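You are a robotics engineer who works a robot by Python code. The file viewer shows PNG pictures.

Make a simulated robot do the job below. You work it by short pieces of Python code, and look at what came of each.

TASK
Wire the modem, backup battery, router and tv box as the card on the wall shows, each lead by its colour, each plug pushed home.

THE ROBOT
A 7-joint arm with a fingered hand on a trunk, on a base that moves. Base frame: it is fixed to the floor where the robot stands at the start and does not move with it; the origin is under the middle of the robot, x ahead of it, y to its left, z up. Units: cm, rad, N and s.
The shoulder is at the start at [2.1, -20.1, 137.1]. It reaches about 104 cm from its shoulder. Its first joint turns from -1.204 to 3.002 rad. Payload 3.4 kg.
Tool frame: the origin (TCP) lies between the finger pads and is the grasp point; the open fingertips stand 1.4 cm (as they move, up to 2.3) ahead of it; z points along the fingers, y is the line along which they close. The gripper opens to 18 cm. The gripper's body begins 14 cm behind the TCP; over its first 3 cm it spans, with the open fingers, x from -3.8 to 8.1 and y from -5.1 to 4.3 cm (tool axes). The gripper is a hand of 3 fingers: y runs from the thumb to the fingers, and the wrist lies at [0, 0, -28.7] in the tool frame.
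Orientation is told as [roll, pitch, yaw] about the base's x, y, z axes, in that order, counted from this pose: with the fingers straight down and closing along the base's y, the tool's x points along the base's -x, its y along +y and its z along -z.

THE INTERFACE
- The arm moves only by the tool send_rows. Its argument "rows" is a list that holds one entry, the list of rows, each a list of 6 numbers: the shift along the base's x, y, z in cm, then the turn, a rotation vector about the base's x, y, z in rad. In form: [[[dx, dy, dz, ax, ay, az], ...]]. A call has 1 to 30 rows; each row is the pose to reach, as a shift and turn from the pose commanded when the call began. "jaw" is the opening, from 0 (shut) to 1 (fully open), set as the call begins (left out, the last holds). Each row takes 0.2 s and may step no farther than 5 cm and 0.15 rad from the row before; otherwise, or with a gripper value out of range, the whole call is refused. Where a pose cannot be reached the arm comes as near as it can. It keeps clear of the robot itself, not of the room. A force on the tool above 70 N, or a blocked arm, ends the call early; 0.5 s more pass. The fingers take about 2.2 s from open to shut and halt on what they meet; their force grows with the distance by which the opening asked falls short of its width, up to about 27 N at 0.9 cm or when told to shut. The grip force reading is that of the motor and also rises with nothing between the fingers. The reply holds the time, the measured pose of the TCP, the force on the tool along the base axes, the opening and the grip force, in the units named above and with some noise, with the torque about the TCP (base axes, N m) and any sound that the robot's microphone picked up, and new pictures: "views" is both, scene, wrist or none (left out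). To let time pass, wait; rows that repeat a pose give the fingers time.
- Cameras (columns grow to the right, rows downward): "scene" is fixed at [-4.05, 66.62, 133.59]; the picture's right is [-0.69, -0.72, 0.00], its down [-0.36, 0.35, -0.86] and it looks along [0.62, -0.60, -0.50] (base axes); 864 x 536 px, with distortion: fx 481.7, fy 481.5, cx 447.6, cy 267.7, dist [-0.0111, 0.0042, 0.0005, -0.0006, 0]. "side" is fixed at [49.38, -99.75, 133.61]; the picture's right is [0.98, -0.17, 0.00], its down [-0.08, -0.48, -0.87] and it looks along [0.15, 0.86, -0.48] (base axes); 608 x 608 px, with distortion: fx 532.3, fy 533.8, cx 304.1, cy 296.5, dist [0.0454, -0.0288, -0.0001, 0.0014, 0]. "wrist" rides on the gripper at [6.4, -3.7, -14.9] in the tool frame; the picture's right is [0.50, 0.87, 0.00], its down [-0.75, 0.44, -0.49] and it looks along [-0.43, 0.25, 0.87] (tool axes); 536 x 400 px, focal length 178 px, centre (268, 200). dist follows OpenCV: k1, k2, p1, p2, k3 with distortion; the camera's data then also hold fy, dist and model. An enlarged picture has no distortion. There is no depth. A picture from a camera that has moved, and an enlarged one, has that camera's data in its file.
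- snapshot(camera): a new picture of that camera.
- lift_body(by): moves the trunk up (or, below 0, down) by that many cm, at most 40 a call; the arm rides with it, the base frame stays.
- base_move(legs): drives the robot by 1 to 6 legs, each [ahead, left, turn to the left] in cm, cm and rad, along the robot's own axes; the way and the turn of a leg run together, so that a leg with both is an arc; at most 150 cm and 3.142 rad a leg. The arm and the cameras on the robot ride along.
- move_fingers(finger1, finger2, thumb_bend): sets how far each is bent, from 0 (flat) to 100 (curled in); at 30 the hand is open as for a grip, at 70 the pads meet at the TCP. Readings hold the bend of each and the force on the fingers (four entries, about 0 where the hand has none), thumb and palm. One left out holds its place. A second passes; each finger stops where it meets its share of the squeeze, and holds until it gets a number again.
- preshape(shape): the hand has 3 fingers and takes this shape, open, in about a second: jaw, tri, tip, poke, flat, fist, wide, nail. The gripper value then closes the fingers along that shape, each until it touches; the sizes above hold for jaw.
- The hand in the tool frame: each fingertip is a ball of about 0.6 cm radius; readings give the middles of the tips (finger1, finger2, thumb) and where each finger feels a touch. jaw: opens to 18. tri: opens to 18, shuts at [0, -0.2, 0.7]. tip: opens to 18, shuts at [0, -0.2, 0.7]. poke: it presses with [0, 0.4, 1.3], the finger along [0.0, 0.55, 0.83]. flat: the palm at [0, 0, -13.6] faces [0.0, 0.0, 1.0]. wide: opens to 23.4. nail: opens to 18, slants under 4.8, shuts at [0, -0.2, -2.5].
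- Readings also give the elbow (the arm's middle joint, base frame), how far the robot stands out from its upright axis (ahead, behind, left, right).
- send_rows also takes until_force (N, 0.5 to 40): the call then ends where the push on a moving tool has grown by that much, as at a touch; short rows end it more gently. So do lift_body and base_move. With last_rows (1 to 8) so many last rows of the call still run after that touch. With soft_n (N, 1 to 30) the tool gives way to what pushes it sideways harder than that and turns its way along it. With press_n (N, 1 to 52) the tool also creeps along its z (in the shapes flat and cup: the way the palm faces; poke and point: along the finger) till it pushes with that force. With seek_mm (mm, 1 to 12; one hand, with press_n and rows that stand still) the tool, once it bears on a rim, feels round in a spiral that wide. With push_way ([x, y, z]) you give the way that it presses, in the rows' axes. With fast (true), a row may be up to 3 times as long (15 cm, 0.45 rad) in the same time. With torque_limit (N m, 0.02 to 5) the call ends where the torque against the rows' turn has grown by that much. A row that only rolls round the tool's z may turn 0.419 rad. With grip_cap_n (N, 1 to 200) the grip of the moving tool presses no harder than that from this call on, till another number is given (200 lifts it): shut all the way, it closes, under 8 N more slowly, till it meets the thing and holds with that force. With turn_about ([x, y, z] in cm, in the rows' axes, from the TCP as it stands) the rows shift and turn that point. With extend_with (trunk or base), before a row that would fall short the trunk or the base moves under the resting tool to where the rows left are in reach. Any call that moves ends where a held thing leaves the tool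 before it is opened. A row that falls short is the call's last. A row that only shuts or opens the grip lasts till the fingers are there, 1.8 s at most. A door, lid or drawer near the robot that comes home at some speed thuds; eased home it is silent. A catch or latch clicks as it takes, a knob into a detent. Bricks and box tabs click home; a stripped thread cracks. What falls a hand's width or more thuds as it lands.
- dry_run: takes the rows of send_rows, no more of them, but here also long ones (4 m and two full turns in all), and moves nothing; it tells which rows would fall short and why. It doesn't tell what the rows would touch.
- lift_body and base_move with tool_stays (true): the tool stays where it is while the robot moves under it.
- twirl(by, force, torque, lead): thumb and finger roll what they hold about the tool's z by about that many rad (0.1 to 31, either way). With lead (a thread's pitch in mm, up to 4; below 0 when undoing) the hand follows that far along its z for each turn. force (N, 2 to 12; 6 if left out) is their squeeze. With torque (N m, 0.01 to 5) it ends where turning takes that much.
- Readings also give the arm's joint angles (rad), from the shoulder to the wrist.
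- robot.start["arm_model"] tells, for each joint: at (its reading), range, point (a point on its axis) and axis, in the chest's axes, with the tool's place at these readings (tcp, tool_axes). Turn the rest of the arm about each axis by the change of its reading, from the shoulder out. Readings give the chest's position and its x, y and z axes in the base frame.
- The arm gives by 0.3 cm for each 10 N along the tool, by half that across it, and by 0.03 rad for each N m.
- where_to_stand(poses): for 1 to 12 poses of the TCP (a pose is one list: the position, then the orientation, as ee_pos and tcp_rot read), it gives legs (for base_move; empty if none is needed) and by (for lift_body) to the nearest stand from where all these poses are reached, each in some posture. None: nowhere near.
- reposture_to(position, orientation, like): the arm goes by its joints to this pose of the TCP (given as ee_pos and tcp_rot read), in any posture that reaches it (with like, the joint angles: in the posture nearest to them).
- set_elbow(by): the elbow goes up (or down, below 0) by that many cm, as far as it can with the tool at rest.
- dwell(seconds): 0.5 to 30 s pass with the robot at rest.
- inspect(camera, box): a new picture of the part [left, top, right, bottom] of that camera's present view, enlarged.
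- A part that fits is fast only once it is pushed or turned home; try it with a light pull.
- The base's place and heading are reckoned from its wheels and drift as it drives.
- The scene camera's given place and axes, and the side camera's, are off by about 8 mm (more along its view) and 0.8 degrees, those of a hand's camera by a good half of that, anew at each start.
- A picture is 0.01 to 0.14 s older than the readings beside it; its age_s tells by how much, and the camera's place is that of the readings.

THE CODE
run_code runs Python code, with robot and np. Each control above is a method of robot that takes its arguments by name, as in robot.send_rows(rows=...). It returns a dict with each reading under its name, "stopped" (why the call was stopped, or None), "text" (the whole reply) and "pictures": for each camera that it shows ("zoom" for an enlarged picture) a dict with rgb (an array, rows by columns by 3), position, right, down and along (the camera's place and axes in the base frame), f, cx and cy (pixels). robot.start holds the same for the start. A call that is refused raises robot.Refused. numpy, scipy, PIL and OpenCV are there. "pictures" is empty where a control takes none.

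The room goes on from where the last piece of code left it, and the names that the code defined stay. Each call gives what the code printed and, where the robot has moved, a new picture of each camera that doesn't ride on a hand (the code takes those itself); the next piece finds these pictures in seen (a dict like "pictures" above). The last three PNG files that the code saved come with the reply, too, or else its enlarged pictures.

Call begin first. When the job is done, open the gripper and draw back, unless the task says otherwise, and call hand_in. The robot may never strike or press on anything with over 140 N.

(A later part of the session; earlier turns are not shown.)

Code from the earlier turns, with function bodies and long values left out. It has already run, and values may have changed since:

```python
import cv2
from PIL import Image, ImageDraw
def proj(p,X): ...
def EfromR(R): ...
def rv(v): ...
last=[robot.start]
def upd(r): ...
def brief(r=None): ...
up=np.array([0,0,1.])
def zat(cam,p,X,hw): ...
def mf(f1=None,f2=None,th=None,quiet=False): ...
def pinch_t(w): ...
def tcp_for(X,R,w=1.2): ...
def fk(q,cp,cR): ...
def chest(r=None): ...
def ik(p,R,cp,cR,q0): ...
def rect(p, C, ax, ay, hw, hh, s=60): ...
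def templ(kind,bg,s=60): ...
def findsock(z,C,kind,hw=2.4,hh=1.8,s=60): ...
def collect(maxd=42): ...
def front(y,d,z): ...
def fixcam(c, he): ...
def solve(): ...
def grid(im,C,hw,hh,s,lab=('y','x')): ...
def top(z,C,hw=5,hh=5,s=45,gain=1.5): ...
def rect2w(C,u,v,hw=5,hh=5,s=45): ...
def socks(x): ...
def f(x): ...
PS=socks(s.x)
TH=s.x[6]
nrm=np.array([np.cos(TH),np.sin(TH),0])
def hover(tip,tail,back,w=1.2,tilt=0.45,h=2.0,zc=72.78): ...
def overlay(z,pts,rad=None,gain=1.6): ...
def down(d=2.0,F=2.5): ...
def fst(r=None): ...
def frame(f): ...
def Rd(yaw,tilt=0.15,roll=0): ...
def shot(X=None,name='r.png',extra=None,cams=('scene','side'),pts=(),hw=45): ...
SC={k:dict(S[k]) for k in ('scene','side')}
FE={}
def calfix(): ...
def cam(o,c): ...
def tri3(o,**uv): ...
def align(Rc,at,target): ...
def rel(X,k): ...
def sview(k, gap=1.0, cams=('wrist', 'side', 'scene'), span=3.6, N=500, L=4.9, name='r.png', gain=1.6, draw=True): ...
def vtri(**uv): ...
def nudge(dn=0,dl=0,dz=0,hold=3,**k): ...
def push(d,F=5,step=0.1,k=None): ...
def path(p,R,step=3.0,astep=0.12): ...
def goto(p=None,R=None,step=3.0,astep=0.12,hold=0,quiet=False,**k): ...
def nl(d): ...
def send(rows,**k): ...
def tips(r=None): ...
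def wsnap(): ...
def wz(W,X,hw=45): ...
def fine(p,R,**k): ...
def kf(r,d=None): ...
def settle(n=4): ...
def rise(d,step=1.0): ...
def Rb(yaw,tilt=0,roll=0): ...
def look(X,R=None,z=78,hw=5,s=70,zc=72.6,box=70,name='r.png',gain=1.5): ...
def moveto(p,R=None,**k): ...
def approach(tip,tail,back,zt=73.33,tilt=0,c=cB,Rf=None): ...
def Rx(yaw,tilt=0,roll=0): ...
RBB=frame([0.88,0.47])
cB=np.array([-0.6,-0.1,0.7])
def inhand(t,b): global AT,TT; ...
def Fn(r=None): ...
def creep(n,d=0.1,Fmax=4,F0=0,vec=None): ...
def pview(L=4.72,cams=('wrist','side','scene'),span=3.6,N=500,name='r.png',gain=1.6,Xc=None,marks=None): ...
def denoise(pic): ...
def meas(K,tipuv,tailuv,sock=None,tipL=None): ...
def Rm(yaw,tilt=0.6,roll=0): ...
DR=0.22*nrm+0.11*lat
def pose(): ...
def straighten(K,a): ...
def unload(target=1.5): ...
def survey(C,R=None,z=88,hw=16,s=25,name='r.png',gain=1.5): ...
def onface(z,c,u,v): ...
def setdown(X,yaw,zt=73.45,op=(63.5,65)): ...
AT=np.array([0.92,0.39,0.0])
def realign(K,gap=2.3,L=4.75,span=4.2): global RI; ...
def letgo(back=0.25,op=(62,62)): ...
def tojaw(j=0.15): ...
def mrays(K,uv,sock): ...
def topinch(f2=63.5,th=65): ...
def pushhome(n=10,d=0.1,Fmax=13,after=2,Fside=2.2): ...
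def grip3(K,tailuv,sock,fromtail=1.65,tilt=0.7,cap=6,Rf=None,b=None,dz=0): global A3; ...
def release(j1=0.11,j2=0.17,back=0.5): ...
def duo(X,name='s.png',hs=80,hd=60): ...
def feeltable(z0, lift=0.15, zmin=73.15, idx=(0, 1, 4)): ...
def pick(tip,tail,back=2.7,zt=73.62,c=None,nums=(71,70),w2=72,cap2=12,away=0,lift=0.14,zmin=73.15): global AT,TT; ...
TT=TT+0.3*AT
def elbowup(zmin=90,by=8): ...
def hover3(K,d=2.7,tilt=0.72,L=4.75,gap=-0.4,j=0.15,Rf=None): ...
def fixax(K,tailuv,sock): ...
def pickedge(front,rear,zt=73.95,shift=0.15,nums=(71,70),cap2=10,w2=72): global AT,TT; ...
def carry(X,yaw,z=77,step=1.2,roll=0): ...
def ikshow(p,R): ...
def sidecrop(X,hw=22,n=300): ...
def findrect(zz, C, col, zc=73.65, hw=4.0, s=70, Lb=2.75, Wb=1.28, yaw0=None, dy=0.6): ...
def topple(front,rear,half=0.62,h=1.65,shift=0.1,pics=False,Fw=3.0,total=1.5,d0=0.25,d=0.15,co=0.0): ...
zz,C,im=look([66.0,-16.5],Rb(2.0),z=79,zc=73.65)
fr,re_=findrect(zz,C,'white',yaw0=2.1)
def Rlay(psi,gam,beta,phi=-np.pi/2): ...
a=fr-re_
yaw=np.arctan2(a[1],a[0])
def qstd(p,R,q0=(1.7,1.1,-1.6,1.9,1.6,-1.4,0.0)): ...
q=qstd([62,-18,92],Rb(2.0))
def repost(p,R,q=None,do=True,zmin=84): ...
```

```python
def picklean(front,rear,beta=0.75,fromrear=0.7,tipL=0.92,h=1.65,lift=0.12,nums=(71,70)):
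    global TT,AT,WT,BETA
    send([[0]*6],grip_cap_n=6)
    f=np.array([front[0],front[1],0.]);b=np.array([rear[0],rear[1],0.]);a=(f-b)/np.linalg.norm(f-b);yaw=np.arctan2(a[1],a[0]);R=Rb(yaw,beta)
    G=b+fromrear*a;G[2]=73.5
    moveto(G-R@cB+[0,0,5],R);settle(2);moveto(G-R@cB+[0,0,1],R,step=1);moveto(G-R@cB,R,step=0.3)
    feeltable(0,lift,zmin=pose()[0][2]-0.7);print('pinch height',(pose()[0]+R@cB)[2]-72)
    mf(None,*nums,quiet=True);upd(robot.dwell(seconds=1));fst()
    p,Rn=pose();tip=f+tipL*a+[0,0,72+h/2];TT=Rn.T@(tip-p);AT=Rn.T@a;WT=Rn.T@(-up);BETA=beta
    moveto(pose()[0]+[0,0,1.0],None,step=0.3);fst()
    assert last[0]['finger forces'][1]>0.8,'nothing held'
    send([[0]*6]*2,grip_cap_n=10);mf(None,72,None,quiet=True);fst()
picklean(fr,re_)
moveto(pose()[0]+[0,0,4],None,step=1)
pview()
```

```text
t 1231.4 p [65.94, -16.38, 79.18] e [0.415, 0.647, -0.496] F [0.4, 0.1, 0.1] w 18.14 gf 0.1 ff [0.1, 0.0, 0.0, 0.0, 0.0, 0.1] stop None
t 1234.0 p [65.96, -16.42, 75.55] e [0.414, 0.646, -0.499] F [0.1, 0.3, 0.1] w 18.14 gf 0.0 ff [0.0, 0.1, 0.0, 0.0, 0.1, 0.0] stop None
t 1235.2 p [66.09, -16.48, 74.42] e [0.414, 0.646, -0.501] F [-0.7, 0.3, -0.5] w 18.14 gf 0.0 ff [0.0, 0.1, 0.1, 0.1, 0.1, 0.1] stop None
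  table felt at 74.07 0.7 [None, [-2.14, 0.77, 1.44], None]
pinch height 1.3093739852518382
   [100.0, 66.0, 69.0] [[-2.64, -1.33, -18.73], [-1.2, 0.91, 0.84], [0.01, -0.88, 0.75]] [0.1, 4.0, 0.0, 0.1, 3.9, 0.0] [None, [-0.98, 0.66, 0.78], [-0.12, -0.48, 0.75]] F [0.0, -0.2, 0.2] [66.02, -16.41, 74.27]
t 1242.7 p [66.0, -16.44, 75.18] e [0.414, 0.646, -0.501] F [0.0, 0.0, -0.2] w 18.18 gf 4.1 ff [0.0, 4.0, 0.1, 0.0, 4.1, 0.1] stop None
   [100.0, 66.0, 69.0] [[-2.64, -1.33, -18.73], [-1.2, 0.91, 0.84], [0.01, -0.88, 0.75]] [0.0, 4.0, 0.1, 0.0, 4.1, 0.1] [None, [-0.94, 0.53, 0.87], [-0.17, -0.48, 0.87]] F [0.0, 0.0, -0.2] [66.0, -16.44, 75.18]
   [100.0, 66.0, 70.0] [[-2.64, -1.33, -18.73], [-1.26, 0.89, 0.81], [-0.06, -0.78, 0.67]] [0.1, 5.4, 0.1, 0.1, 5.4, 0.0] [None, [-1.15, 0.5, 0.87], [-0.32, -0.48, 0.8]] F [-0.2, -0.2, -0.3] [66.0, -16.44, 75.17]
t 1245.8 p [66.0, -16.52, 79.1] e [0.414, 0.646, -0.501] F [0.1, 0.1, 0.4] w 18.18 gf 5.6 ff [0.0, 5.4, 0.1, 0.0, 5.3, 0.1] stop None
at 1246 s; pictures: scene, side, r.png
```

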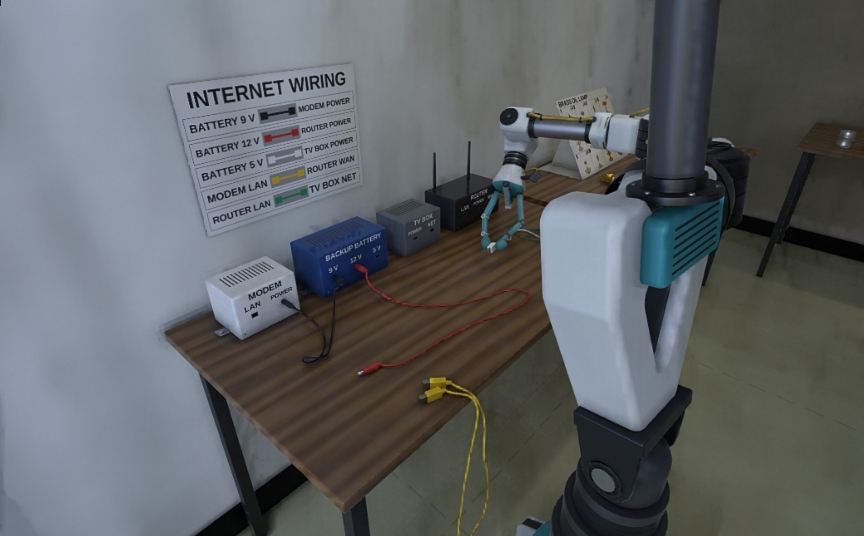

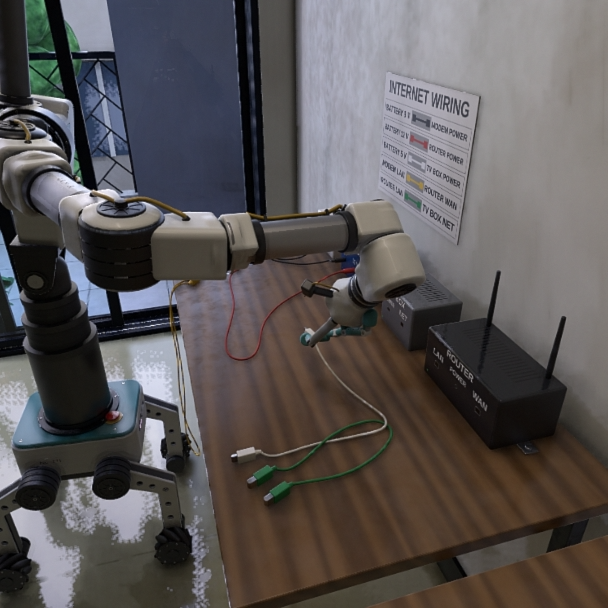

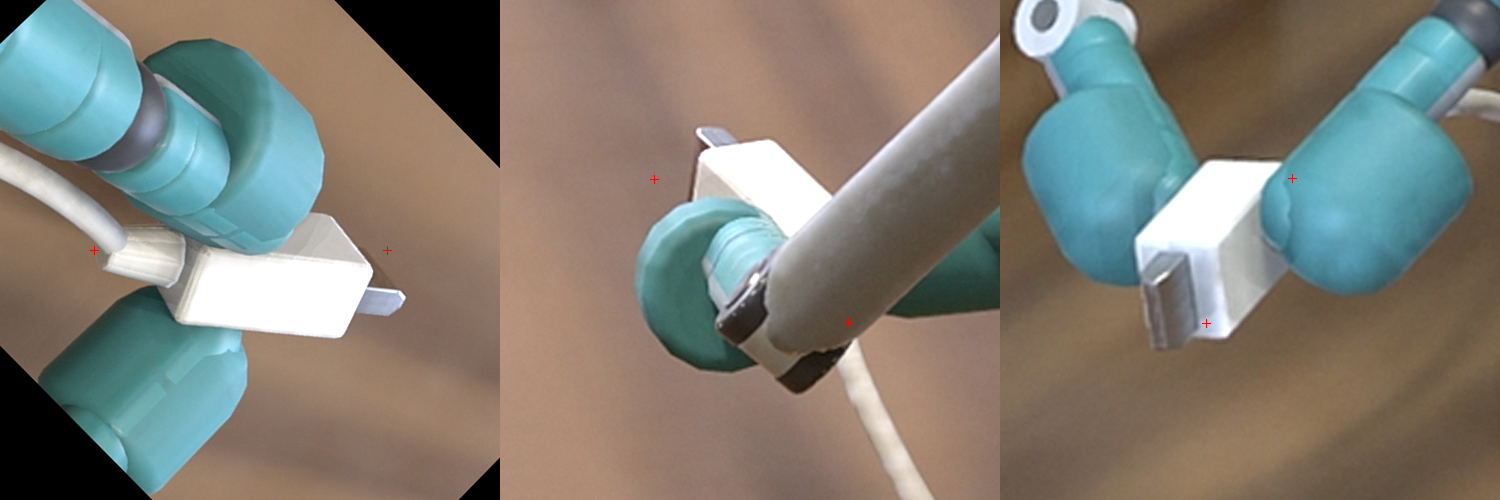

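```python
RL=Rlay(1.05,0.96,BETA);print(RL@AT,RL@WT)
Xt=np.array([69,-12,72.0])
moveto(Xt+[0,0,4]-RL@TT,RL,step=1,astep=0.1);fst();print(last[0]['joint angles'],last[0]['elbow'])
moveto(Xt+[0,0,1.0]-RL@TT,RL,step=0.7);fst()
pview(span=4.5)
duo([64,-14,76],hd=90,hs=90)
```

```text
[ 0.29  0.5  -0.82] [ 0.87 -0.5   0.  ]
t 1250.2 p [66.93, -12.93, 78.34] e [0.38, -0.924, -0.495] F [0.1, -0.9, -0.7] w 18.17 gf 5.4 ff [0.1, 5.2, 0.0, 0.1, 5.4, 0.1] stop None
   [100.0, 65.0, 70.0] [[-2.64, -1.33, -18.73], [-1.46, 0.86, 0.76], [-0.04, -0.63, 0.65]] [0.1, 5.2, 0.0, 0.1, 5.4, 0.1] [None, [-1.04, 0.57, 0.89], [-0.29, -0.49, 0.72]] F [0.1, -0.9, -0.7] [66.93, -12.93, 78.34]
[1.155, 1.47, -1.773, 2.419, -0.23, -0.988, 0.438] [23.11, -39.76, 106.25]
t 1251.7 p [67.07, -12.62, 75.47] e [0.382, -0.924, -0.495] F [0.2, -0.2, 0.1] w 18.15 gf 5.3 ff [0.0, 5.3, 0.1, 0.0, 5.6, 0.0] stop None
   [100.0, 65.0, 70.0] [[-2.64, -1.33, -18.73], [-1.46, 0.86, 0.76], [-0.04, -0.63, 0.65]] [0.0, 5.3, 0.1, 0.0, 5.6, 0.0] [None, [-1.12, 0.62, 0.82], [-0.26, -0.38, 0.68]] F [0.2, -0.2, 0.1] [67.07, -12.62, 75.47]
at 1252 s; pictures: scene, side, r.png, s.png
```

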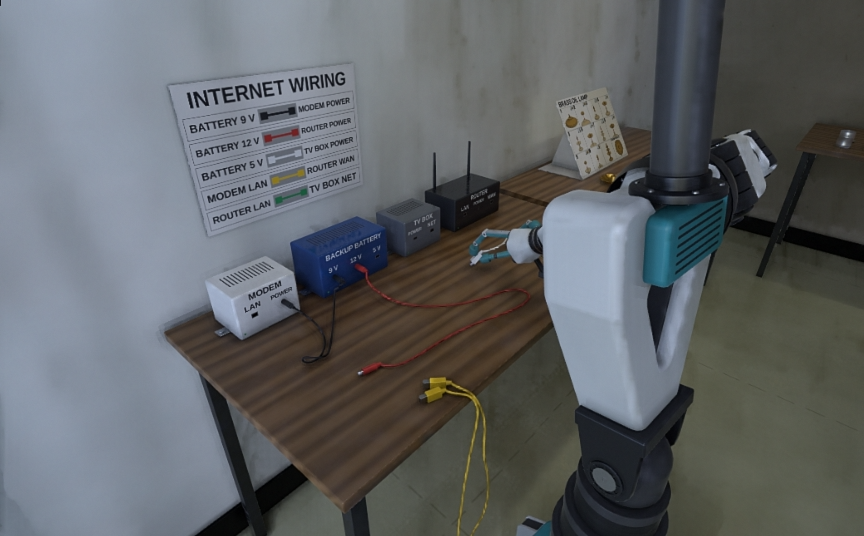

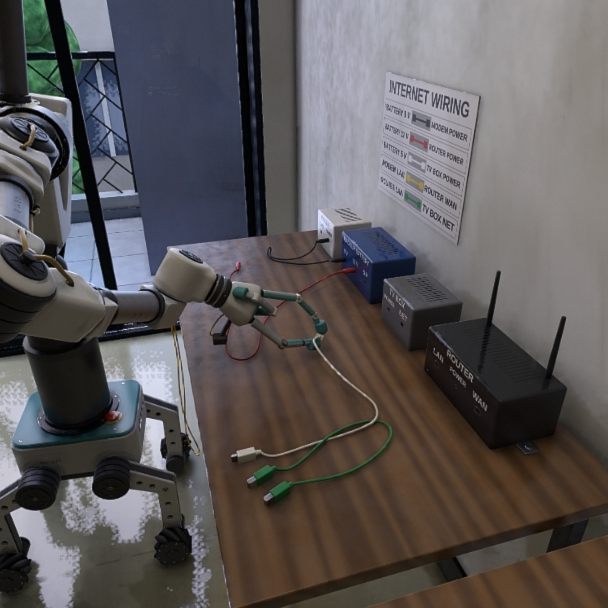

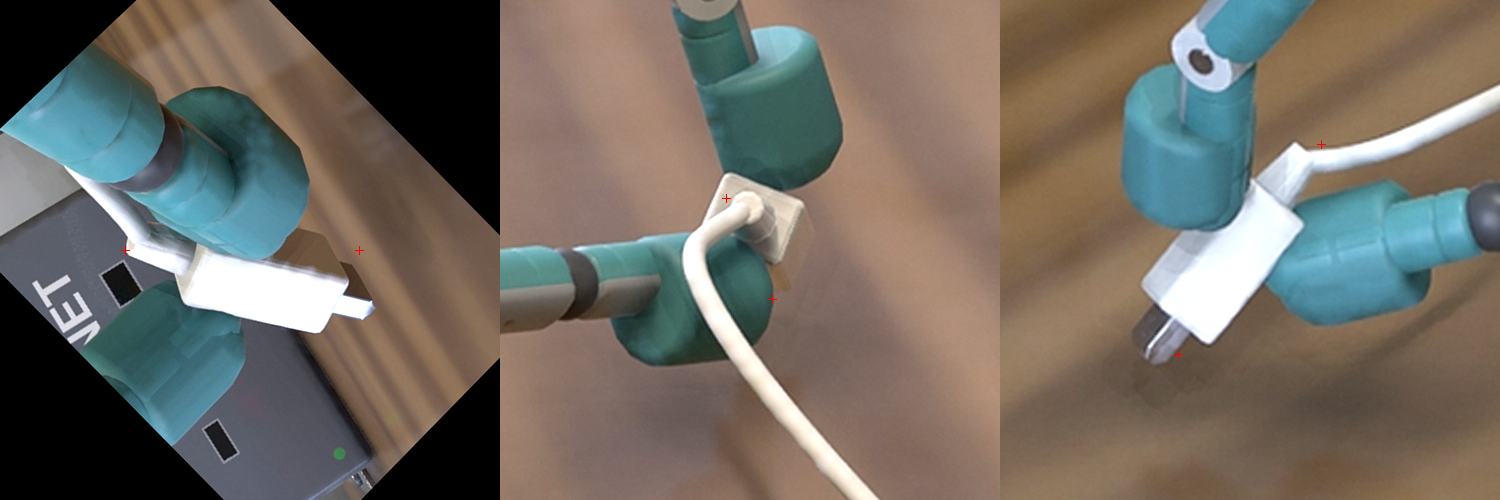

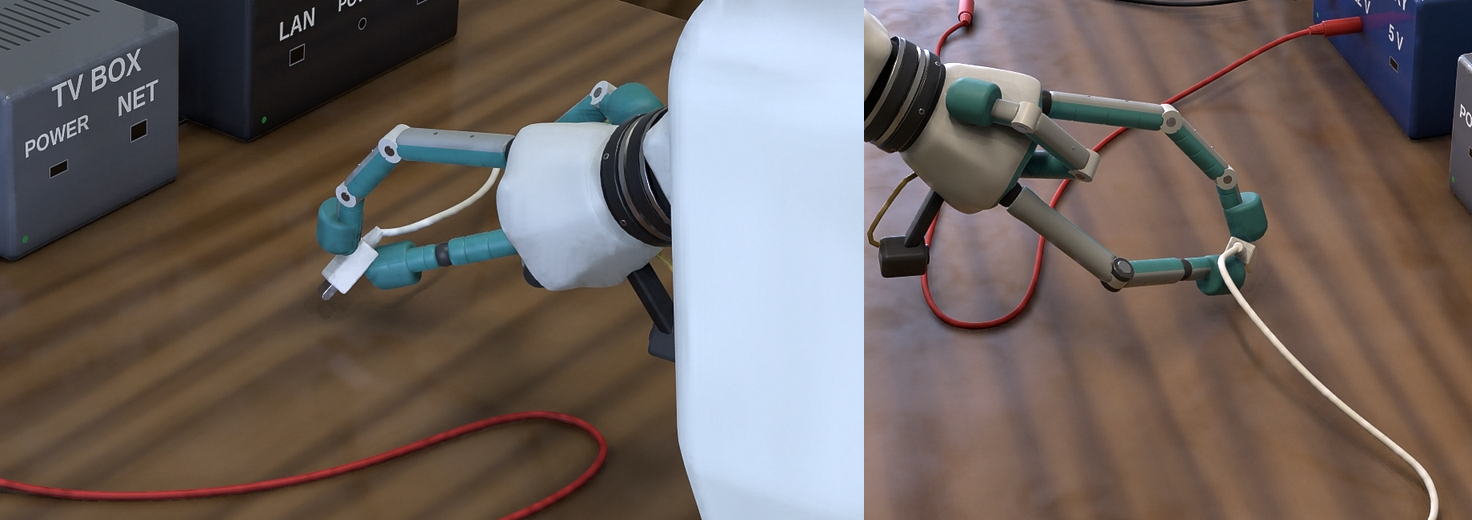

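```python
p,R=pose();print('cam',p+R@np.array([6.4,-3.7,-14.9]),'tips',tips())
for i in range(12):
    r=send([[0,0,-0.1,0,0,0]]*3);F=Fn();print(round(pose()[0][2],2),F,r['finger forces'][1],r['finger forces'][4],end=' | ')
    if F[2]>0.9 or abs(r['finger forces'][1]-r['finger forces'][4])>0.7: break
ims=[];Xc=Xt+[-0.5,-1,1.5]
def scenecrop(X,hw=30,n=300):
    z=zat('scene',SC['scene'],np.array(X,float),72);c=z['rgb'];H,Wd=c.shape[:2];u,v=proj(fixcam(z,FE['scene']),np.array(X,float));k=int(hw/72*Wd/2)
    u=int(min(max(u,k),Wd-k));v=int(min(max(v,k),H-k))
    return cv2.resize(np.clip(c[v-k:v+k,u-k:u+k]*1.3,0,255).astype(np.uint8),(n,n),interpolation=cv2.INTER_CUBIC)
def both(X): return np.vstack([sidecrop(X),scenecrop(X,22)])
ims.append(both(Xc))
mf(None,62,None,quiet=True);fst();ims.append(both(Xc))
ah=np.array([np.cos(1.05),np.sin(1.05),0]);lf=np.cross(up,ah)
moveto(pose()[0]-1.2*ah+0.2*lf,None,step=0.6);ims.append(both(Xc))
moveto(pose()[0]-1.5*ah+2.0*lf,None,step=0.8);ims.append(both(Xc))
moveto(pose()[0]+2*lf+[0,0,3],None,step=1.2);ims.append(both(Xc))
Image.fromarray(np.hstack(ims)).save('a.png')
```

```text
cam [ 50.45 -14.22  77.81] tips [[ 52.5  -14.44  87.69]
 [ 68.41 -12.51  76.33]
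 [ 67.3  -13.53  74.93]]
75.32 [-0.36 -0.12  0.15] 5.4 5.5 | 75.18 [ 0.21 -0.03  0.08] 5.3 5.5 | 75.07 [ 0.04 -0.21 -0.34] 5.4 5.4 | 74.98 [-0.03  0.12 -0.22] 5.4 5.5 | 74.9 [-0.3  -0.08  0.28] 5.3 5.5 | 74.81 [-0.41 -0.38 -0.09] 5.3 5.6 | 74.72 [0.05 0.6  0.02] 5.4 5.4 | 74.62 [-0.18  0.08 -0.13] 5.4 5.5 | 74.53 [-0.01  0.33  0.08] 5.4 5.5 | 74.43 [-0.25  0.08 -0.52] 5.3 5.6 | 74.33 [-0.36 -0.05  0.11] 5.4 5.5 | 74.24 [-0.25 -0.19  0.1 ] 5.3 5.6 |    [100.0, 62.0, 70.0] [[-2.64, -1.33, -18.73], [-2.12, 1.3, 0.79], [-0.04, -0.61, 0.7]] [0.0, 0.0, 0.0, 0.0, 0.0, 0.1] None F [-0.3, -0.2, 0.0] [67.01, -12.78, 74.25]
t 1263.1 p [66.15, -13.68, 74.11] e [0.38, -0.924, -0.494] F [0.3, 0.7, -0.8] w 18.15 gf 0.1 ff [0.0, 0.1, 0.0, 0.0, 0.0, 0.1] stop None
t 1264.4 p [63.82, -13.98, 74.1] e [0.38, -0.924, -0.494] F [0.0, -0.2, -0.3] w 18.15 gf 0.1 ff [0.1, 0.1, 0.1, 0.0, 0.0, 0.1] stop None
t 1265.6 p [61.91, -12.96, 77.17] e [0.38, -0.924, -0.494] F [0.4, -0.5, -0.5] w 18.15 gf 0.0 ff [0.0, 0.1, 0.0, 0.0, 0.0, 0.0] stop None
at 1266 s; pictures: scene, side, a.png
```

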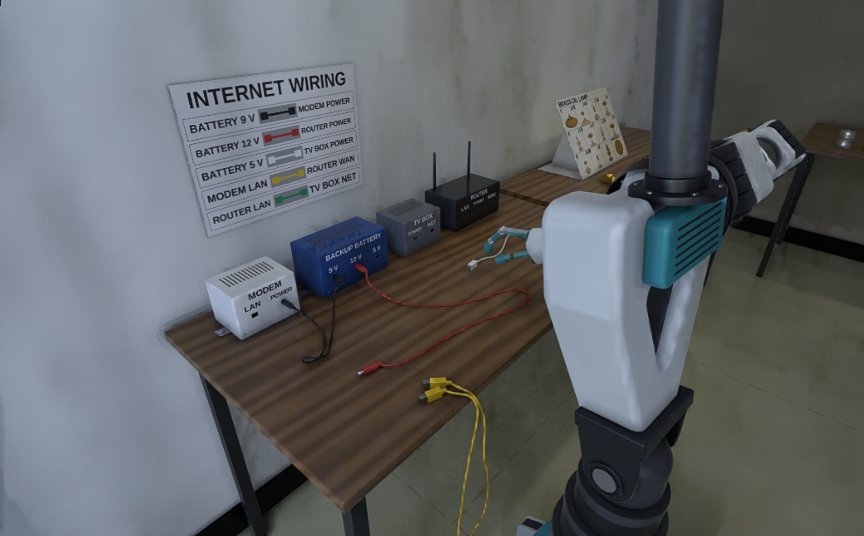

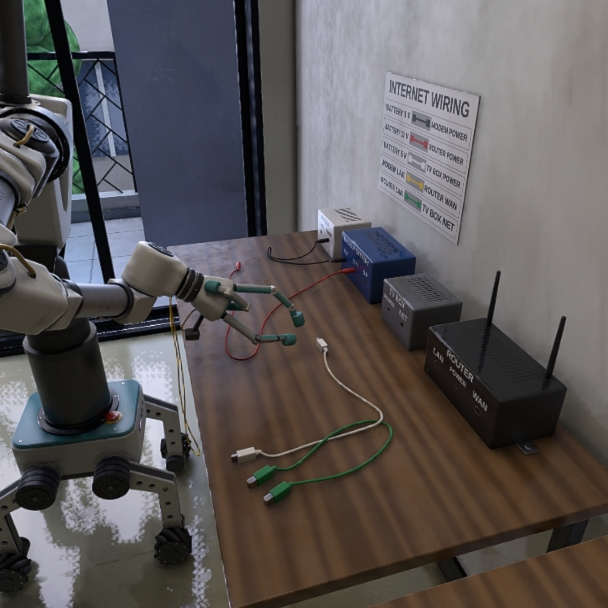

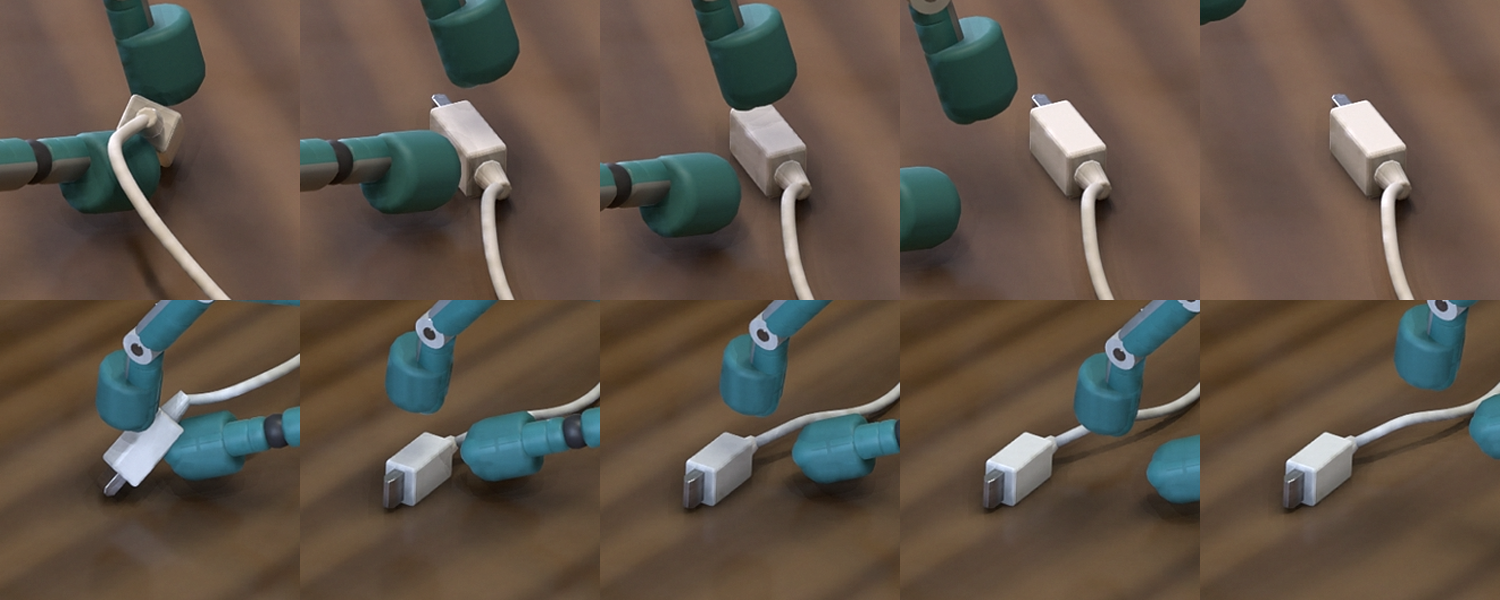

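```python
moveto(pose()[0]+[0,0,5],None,step=2)
moveto([60,-28,84],Rb(2.4),astep=0.1);print(last[0]['joint angles'],last[0]['elbow'])
mf(None,64.5,65.5,quiet=True)
zz,C,im=look([53,-43],Rb(3.6),z=79,zc=73.7);print(last[0]['joint angles'],last[0]['elbow'])
fr,re_=findrect(zz,[52.9,-43.9],'green',zc=73.7,hw=2.5,yaw0=3.6)
```

```text
t 1269.7 p [62.18, -13.14, 82.15] e [0.381, -0.929, -0.489] F [-1.1, 0.0, 1.1] w 18.15 gf 0.1 ff [0.1, 0.1, 0.1, 0.0, 0.0, 0.1] stop None
t 1272.4 p [60.24, -27.96, 83.86] e [-0.005, 0.002, -0.252] F [0.4, -0.1, 0.8] w 18.15 gf 0.1 ff [0.0, 0.1, 0.1, 0.0, 0.0, 0.0] stop None
[-0.246, 2.468, -0.342, 1.763, -0.609, 0.796, 1.635] [32.45, -26.27, 136.19]
t 1279.0 p [53.86, -36.79, 79.0] e [-0.002, -0.004, 0.951] F [0.6, -0.1, -0.2] w 18.19 gf 0.1 ff [0.1, 0.0, 0.0, 0.0, 0.0, 0.0] stop None
[0.035, 2.066, -0.457, 1.688, -1.058, 0.972, 0.49] [23.04, -35.74, 126.91]
body [ 53.34 -43.64] len 3.01 wid 1.33 yaw -2.616
at 1279 s; pictures: scene, side, r.png
```

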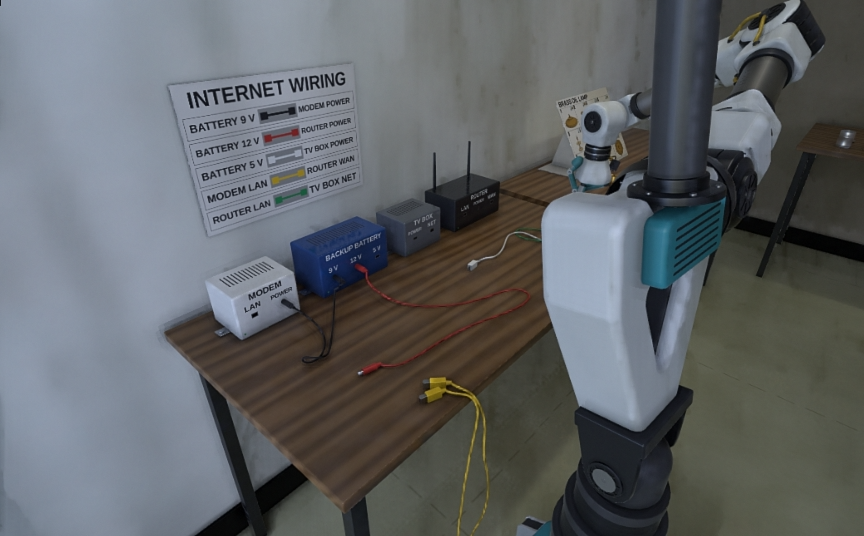

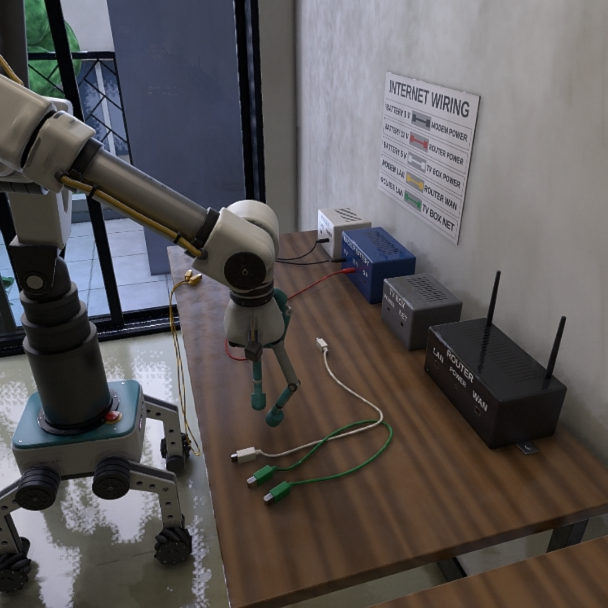

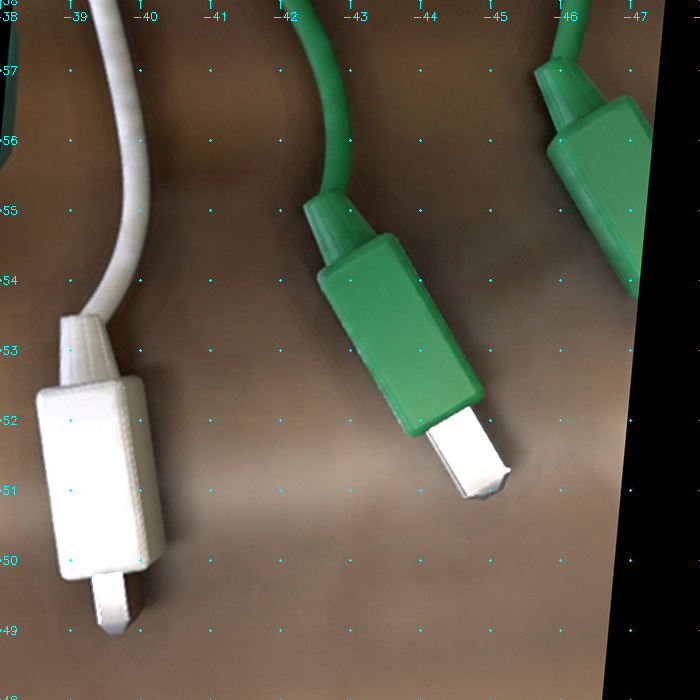

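```python
def setedge(X,yaw,zt=73.97):
    carry(X,yaw,76.0);R=Rb(yaw);q=np.array([X[0],X[1],0.])-R@cB;q[2]=zt
    moveto(q,R,step=0.4);mf(None,63.5,65,quiet=True);fst();rise(4)
pickedge([52.0,-44.37],[54.4,-43.05])
moveto(pose()[0]+[0,0,3.5],None,step=0.8)
carry([53.5,-36],3.0,77.5)
setedge([55,-29],2.3)
print(last[0]['joint angles'],last[0]['elbow'])
duo([62,-32,73],hd=100,hs=100)
```

```text
t 1284.1 p [53.04, -44.11, 74.02] e [0.006, 0.008, 0.992] F [0.4, 1.0, -0.7] w 18.19 gf 0.0 ff [0.0, 0.0, 0.0, 0.1, 0.0, 0.0] stop None
   [100.0, 64.0, 65.0] [[-2.64, -1.33, -18.73], [-1.64, 1.0, 0.69], [-0.02, -1.73, 0.67]] [0.0, 0.0, 0.0, 0.1, 0.0, 0.0] None F [0.4, 1.0, -0.7] [53.04, -44.11, 74.02]
   [100.0, 65.0, 70.0] [[-2.64, -1.33, -18.73], [-1.23, 1.04, 0.8], [0.01, -0.77, 0.75]] [0.0, 3.2, 0.0, 0.1, 3.3, 0.1] [None, [-1.15, 0.62, 0.8], [-0.23, -0.38, 0.77]] F [-0.3, -1.3, 1.4] [53.04, -44.1, 74.02]
t 1287.8 p [53.12, -44.06, 74.99] e [0.005, 0.008, 0.992] F [0.6, -0.5, 0.7] w 18.19 gf 3.4 ff [0.0, 3.2, 0.1, 0.0, 3.2, 0.0] stop None
   [100.0, 65.0, 70.0] [[-2.64, -1.33, -18.73], [-1.31, 1.01, 0.9], [0.01, -0.77, 0.75]] [0.0, 3.2, 0.1, 0.0, 3.2, 0.0] [None, [-1.09, 0.59, 0.85], [-0.22, -0.49, 0.81]] F [0.6, -0.5, 0.7] [53.12, -44.06, 74.99]
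   [100.0, 66.0, 69.0] [[-2.64, -1.33, -18.73], [-1.23, 0.88, 0.84], [0.0, -0.83, 0.8]] [0.0, 4.5, 0.0, 0.0, 4.4, 0.1] [None, [-0.97, 0.57, 0.71], [-0.24, -0.61, 0.82]] F [0.2, 0.6, 0.0] [53.11, -44.06, 74.98]
t 1290.9 p [53.13, -44.12, 78.41] e [0.005, 0.008, 0.992] F [0.0, 1.0, -0.1] w 18.2 gf 4.4 ff [0.0, 4.5, 0.0, 0.0, 4.5, 0.1] stop None
t 1293.2 p [53.15, -35.87, 78.29] e [-0.004, -0.005, 0.353] F [-0.7, 0.5, 0.7] w 18.2 gf 4.0 ff [0.0, 4.6, 0.1, 0.0, 4.4, 0.1] stop None
   [100.0, 66.0, 69.0] [[-2.64, -1.33, -18.73], [-1.26, 0.92, 0.78], [0.0, -0.83, 0.8]] [0.0, 4.6, 0.1, 0.0, 4.4, 0.1] [None, [-1.04, 0.54, 0.77], [-0.21, -0.5, 0.78]] F [-0.7, 0.5, 0.7] [53.15, -35.87, 78.29]
t 1295.4 p [54.66, -28.73, 76.87] e [-0.002, 0.0, -0.351] F [0.4, 0.0, -0.3] w 18.19 gf 4.6 ff [0.0, 4.6, 0.1, 0.1, 4.5, 0.1] stop None
   [100.0, 66.0, 69.0] [[-2.64, -1.33, -18.73], [-1.26, 0.92, 0.78], [0.0, -0.83, 0.8]] [0.0, 4.6, 0.1, 0.1, 4.5, 0.1] [None, [-0.98, 0.42, 0.81], [-0.09, -0.52, 0.76]] F [0.4, 0.0, -0.3] [54.66, -28.73, 76.87]
t 1297.3 p [54.71, -28.59, 73.89] e [-0.001, 0.001, -0.346] F [0.3, -0.2, 1.3] w 18.19 gf 4.5 ff [0.0, 4.4, 0.0, 0.1, 4.9, 0.0] stop None
   [100.0, 63.0, 66.0] [[-2.64, -1.33, -18.73], [-1.79, 1.21, 0.61], [0.06, -1.81, 0.78]] [0.1, 0.0, 0.0, 0.0, 0.1, 0.1] None F [0.0, 0.5, -0.1] [54.49, -28.58, 73.86]
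[-0.22, 2.361, -0.431, 1.878, -0.785, 0.658, 1.808] [30.49, -29.46, 133.57]
at 1300 s; pictures: scene, side, s.png
```

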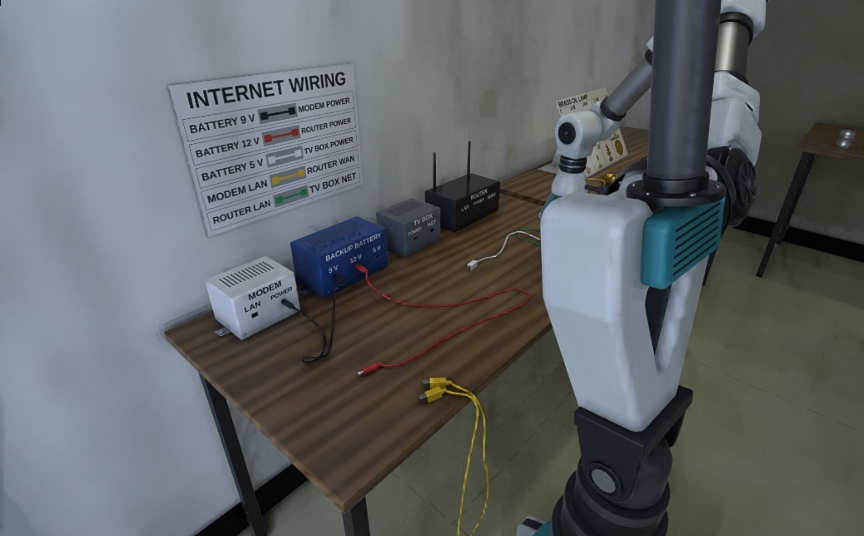

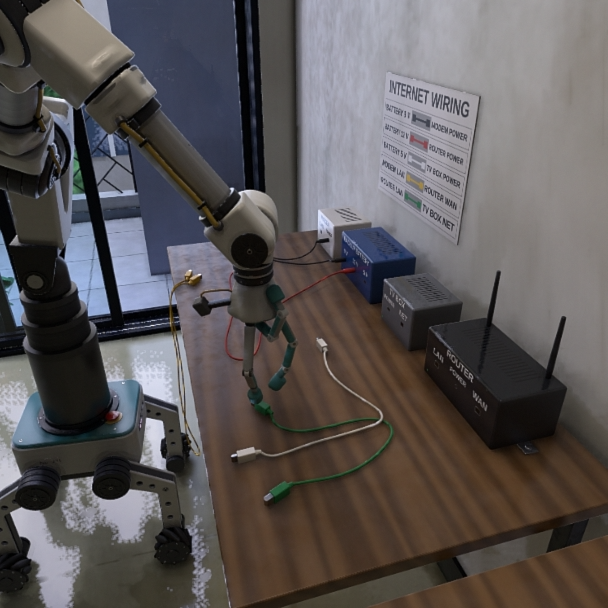

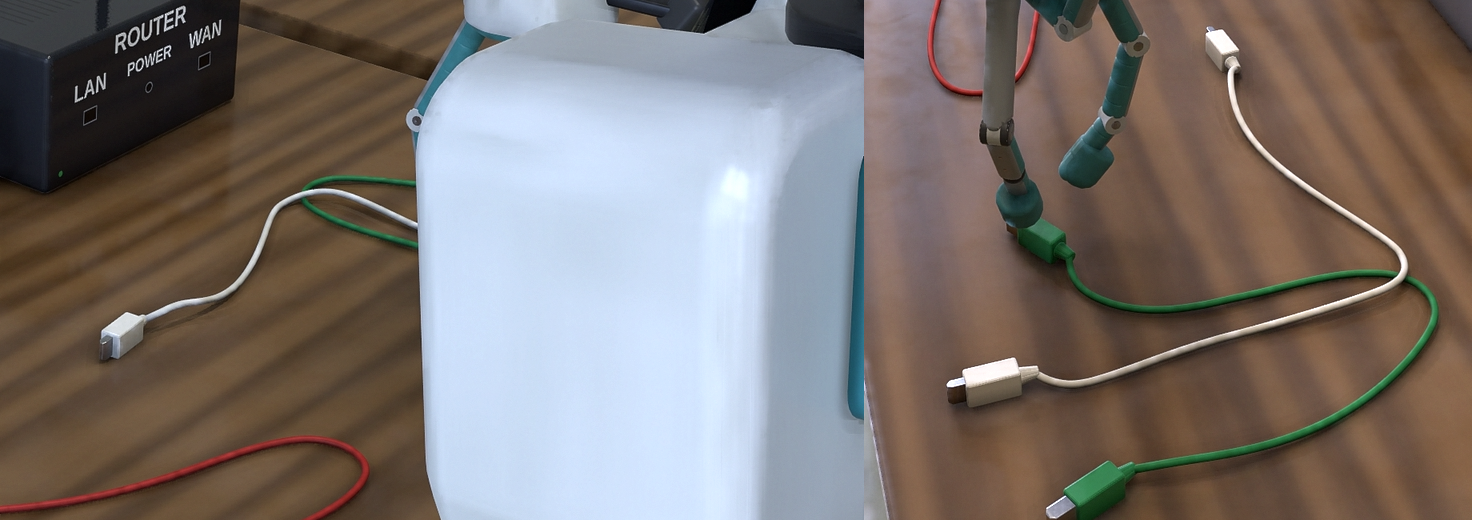

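```python
moveto(pose()[0]+[0,0,2],None)
zz,C,im=look([51.3,-39.4],Rb(3.25),z=79,zc=73.65)
fr,re_=findrect(zz,C,'white',hw=2.5,yaw0=3.25)
pickedge(fr,re_)
moveto(pose()[0]+[0,0,5],None,step=0.8)
carry([54,-30],2.6,79.5)
carry([60,-21],1.8,79)
setedge([62,-16],1.6)
print(last[0]['joint angles'],last[0]['elbow'])
duo([64,-24,73],hd=100,hs=100)
```

```text
t 1300.3 p [54.7, -28.4, 79.77] e [-0.001, 0.002, -0.348] F [-0.2, 0.4, -0.2] w 18.19 gf 0.0 ff [0.0, 0.0, 0.0, 0.0, 0.1, 0.1] stop None
t 1305.3 p [54.06, -33.87, 79.07] e [0.001, 0.007, 0.596] F [0.6, -0.4, 0.3] w 18.19 gf 0.1 ff [0.0, 0.0, 0.0, 0.0, 0.1, 0.0] stop None
body [ 51.08 -39.26] len 2.8 wid 1.27 yaw -3.0
t 1309.9 p [50.93, -39.41, 74.01] e [0.0, -0.003, 0.631] F [-0.4, -0.6, -0.3] w 18.19 gf 0.1 ff [0.0, 0.0, 0.0, 0.0, 0.1, 0.0] stop None
   [100.0, 63.0, 66.0] [[-2.64, -1.33, -18.73], [-1.87, 1.07, 0.73], [0.06, -1.81, 0.78]] [0.0, 0.0, 0.0, 0.0, 0.1, 0.0] None F [-0.4, -0.6, -0.3] [50.93, -39.41, 74.01]
   [100.0, 65.0, 70.0] [[-2.64, -1.33, -18.73], [-1.26, 1.02, 0.82], [-0.04, -0.77, 0.71]] [0.0, 3.7, 0.0, 0.0, 3.8, 0.0] [None, [-1.17, 0.74, 0.8], [-0.19, -0.28, 0.85]] F [-0.8, 0.0, 0.3] [50.93, -39.4, 74.02]
t 1313.4 p [50.74, -39.35, 74.97] e [0.0, -0.003, 0.631] F [-0.1, 0.3, 0.0] w 18.14 gf 3.2 ff [0.1, 3.7, 0.1, 0.1, 3.5, 0.1] stop None
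   [100.0, 65.0, 70.0] [[-2.64, -1.33, -18.73], [-1.26, 1.02, 0.82], [-0.04, -0.77, 0.71]] [0.1, 3.7, 0.1, 0.1, 3.5, 0.1] [None, [-1.05, 0.69, 0.76], [-0.36, -0.31, 0.81]] F [-0.1, 0.3, 0.0] [50.74, -39.35, 74.97]
   [100.0, 66.0, 70.0] [[-2.64, -1.33, -18.73], [-1.29, 0.93, 0.73], [0.06, -0.82, 0.77]] [0.0, 5.0, 0.0, 0.1, 5.0, 0.1] [None, [-1.04, 0.57, 0.76], [-0.19, -0.42, 0.86]] F [0.4, 0.0, -0.1] [50.73, -39.35, 74.97]
t 1317.1 p [50.82, -39.38, 80.05] e [0.0, -0.003, 0.631] F [1.1, -0.1, 0.2] w 18.21 gf 5.4 ff [0.0, 5.4, 0.0, 0.1, 5.4, 0.1] stop None
t 1319.5 p [53.43, -29.88, 80.34] e [-0.005, 0.004, -0.045] F [-0.6, 0.3, 0.9] w 18.21 gf 5.4 ff [0.1, 5.4, 0.0, 0.0, 5.5, 0.0] stop None
   [100.0, 65.0, 70.0] [[-2.64, -1.33, -18.73], [-1.25, 0.99, 0.83], [-0.02, -0.71, 0.81]] [0.1, 5.4, 0.0, 0.0, 5.5, 0.0] [None, [-1.13, 0.53, 0.82], [-0.17, -0.44, 0.7]] F [-0.6, 0.3, 0.9] [53.43, -29.88, 80.34]
t 1322.1 p [59.98, -20.3, 79.75] e [0.004, 0.003, -0.854] F [0.7, 0.4, 0.3] w 18.21 gf 5.5 ff [0.0, 5.4, 0.0, 0.0, 5.3, 0.1] stop None
   [100.0, 65.0, 70.0] [[-2.64, -1.33, -18.73], [-1.25, 0.99, 0.83], [-0.02, -0.71, 0.81]] [0.0, 5.4, 0.0, 0.0, 5.3, 0.1] [None, [-1.09, 0.56, 0.83], [-0.24, -0.33, 0.8]] F [0.7, 0.4, 0.3] [59.98, -20.3, 79.75]
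t 1324.1 p [61.92, -15.17, 76.67] e [0.003, 0.002, -1.051] F [-0.6, 0.0, 0.0] w 18.21 gf 5.4 ff [0.1, 5.4, 0.0, 0.1, 5.3, 0.0] stop None
   [100.0, 65.0, 70.0] [[-2.64, -1.33, -18.73], [-1.25, 0.99, 0.83], [-0.02, -0.71, 0.81]] [0.1, 5.4, 0.0, 0.1, 5.3, 0.0] [None, [-1.07, 0.64, 0.81], [-0.18, -0.36, 0.85]] F [-0.6, 0.0, 0.0] [61.92, -15.17, 76.67]
t 1326.0 p [62.04, -15.28, 73.95] e [-0.005, -0.009, -1.05] F [-0.4, -0.4, 2.2] w 18.21 gf 5.1 ff [0.1, 5.4, 0.0, 0.0, 5.8, 0.0] stop None
   [100.0, 63.0, 66.0] [[-2.64, -1.33, -18.73], [-1.86, 1.21, 0.8], [0.04, -1.6, 0.73]] [0.0, 0.0, 0.0, 0.0, 0.0, 0.0] None F [-0.1, 0.9, 0.3] [62.04, -15.29, 73.91]
[-0.482, 2.512, -0.021, 1.855, -0.824, 0.688, 2.873] [39.26, -24.21, 133.41]
at 1328 s; pictures: scene, side, r.png, s.png
```

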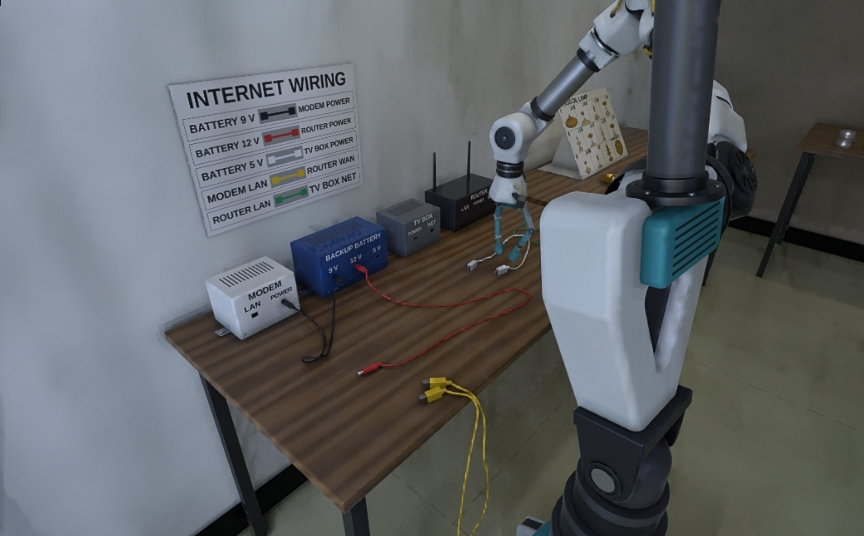

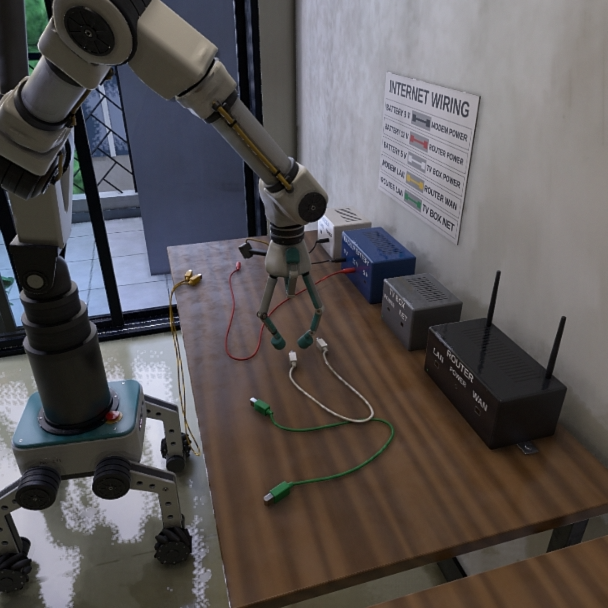

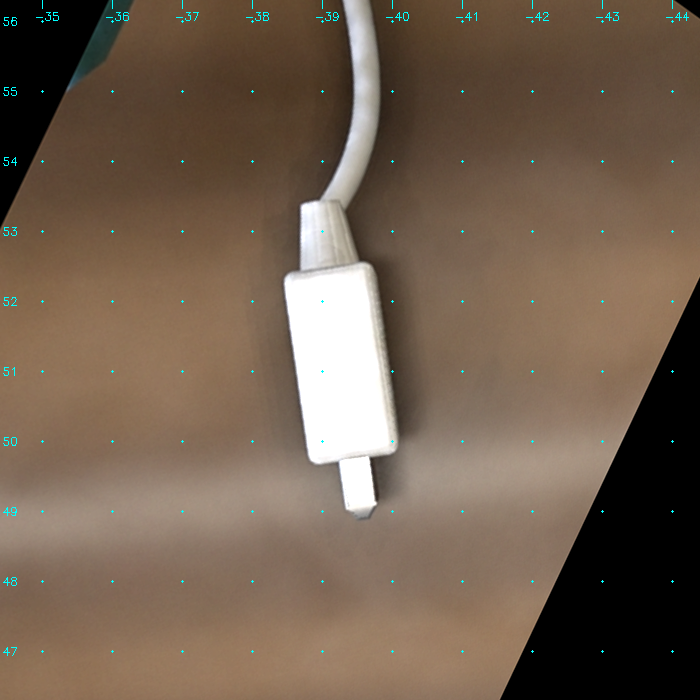

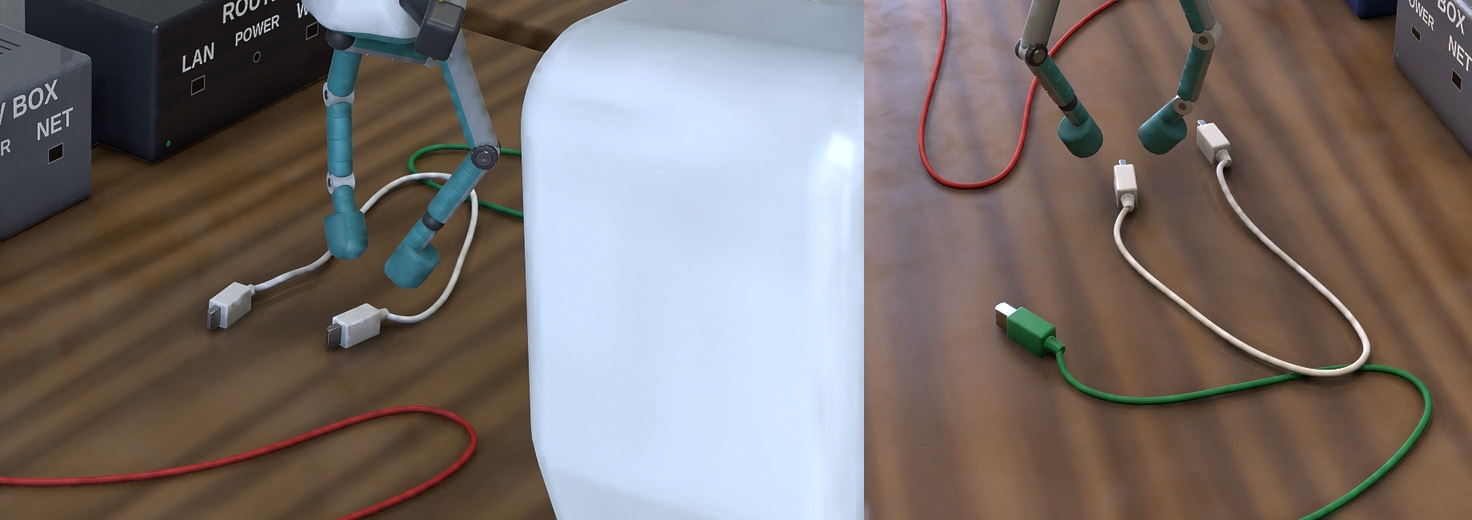

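```python
moveto([60,-18,92],Rb(1.9))
mf(None,58,None,quiet=True)
for th in (70,72,74,76):
    r=mf(None,None,th,quiet=True);print(r['bend'],r['fingertips'])
mf(None,None,65,quiet=True);mf(None,63.5,None,quiet=True);fst()
def Rins(rho=1.32,beta=0.75): return rv([0,0,TH])@rv([rho,0,0])@rv([0,-beta,0])@RBB
for k in ['b5','tvP','tvN','rLAN','rWAN','modemLAN']:
    R=Rins();print(k,end=' ');qstd(PS[k]-3*nrm-R@cB,R)
print(Rins()[:,2]);print(last[0]['joint angles'])
qstd([60,-18,92],Rb(1.9));qstd([68,-12,73.5],Rb(1.9,0.75))
```

```text
t 1329.8 p [60.28, -17.8, 91.88] e [-0.002, -0.003, -0.749] F [0.7, -0.8, 0.0] w 18.16 gf 0.0 ff [0.1, 0.0, 0.0, 0.1, 0.0, 0.1] stop None
[100.0, 57.0, 70.0] [[-2.64, -1.33, -18.73], [-3.1, 1.83, 0.73], [-0.03, -0.77, 0.65]]
[100.0, 57.0, 72.0] [[-2.64, -1.33, -18.73], [-3.1, 1.83, 0.73], [-0.02, -0.14, 0.6]]
[100.0, 57.0, 74.0] [[-2.64, -1.33, -18.73], [-3.1, 1.83, 0.73], [0.02, 0.35, 0.49]]
[100.0, 57.0, 76.0] [[-2.64, -1.33, -18.73], [-3.1, 1.83, 0.73], [0.05, 0.84, 0.15]]
   [100.0, 63.0, 65.0] [[-2.64, -1.33, -18.73], [-1.84, 1.09, 0.61], [-0.03, -1.8, 0.69]] [0.1, 0.0, 0.0, 0.0, 0.1, 0.0] None F [0.1, -0.5, -0.5] [60.33, -18.02, 91.87]
b5 [ 0.73  0.99 -1.09  1.63 -0.03  0.34 -2.84] 0.0 elbow [ 31.56 -31.76  91.22] wrist [ 63.3  -16.7   82.26]
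tvP [ 0.98  1.13 -1.42  1.42  0.26  0.66 -2.97] 0.0 elbow [ 32.07 -34.75  97.6 ] wrist [ 64.74 -29.89  82.26]
tvN [ 1.13  1.14 -1.63  1.25  0.33  0.85 -2.97] 0.0 elbow [ 33.32 -34.86  99.46] wrist [ 65.44 -36.33  82.26]
rLAN [ 1.25  0.86 -2.16  0.4   0.7   1.46 -2.86] 0.0 elbow [ 40.79 -28.78  96.05] wrist [ 66.98 -50.4   82.26]
rWAN [ 1.11  0.81  0.22  0.35  1.57 -1.57  0.8 ] 6.77 elbow [ 40.79 -29.58  97.7 ] wrist [ 62.6  -56.66  85.46]
modemLAN [ 0.8   0.42 -1.27  1.66 -0.39 -0.24 -2.66] 0.0 elbow [ 39.95 -14.35  81.63] wrist [59.76 15.76 82.26]
[ 0.6   0.78 -0.18]
[-0.141, 2.367, 0.017, 1.836, -0.866, 1.089, 2.543]
[ 1.96  1.32 -1.52  2.16  1.77 -1.76  0.04] 0.0 elbow [ 30.05 -37.76 113.46] wrist [ 60.21 -17.88 120.72]
[ 1.5   1.04 -1.51  1.34  2.24 -1.46 -0.63] 0.0 elbow [ 39.53 -32.81 105.38] wrist [ 74.54 -30.4   94.51]
at 1337 s; pictures: scene, side
```

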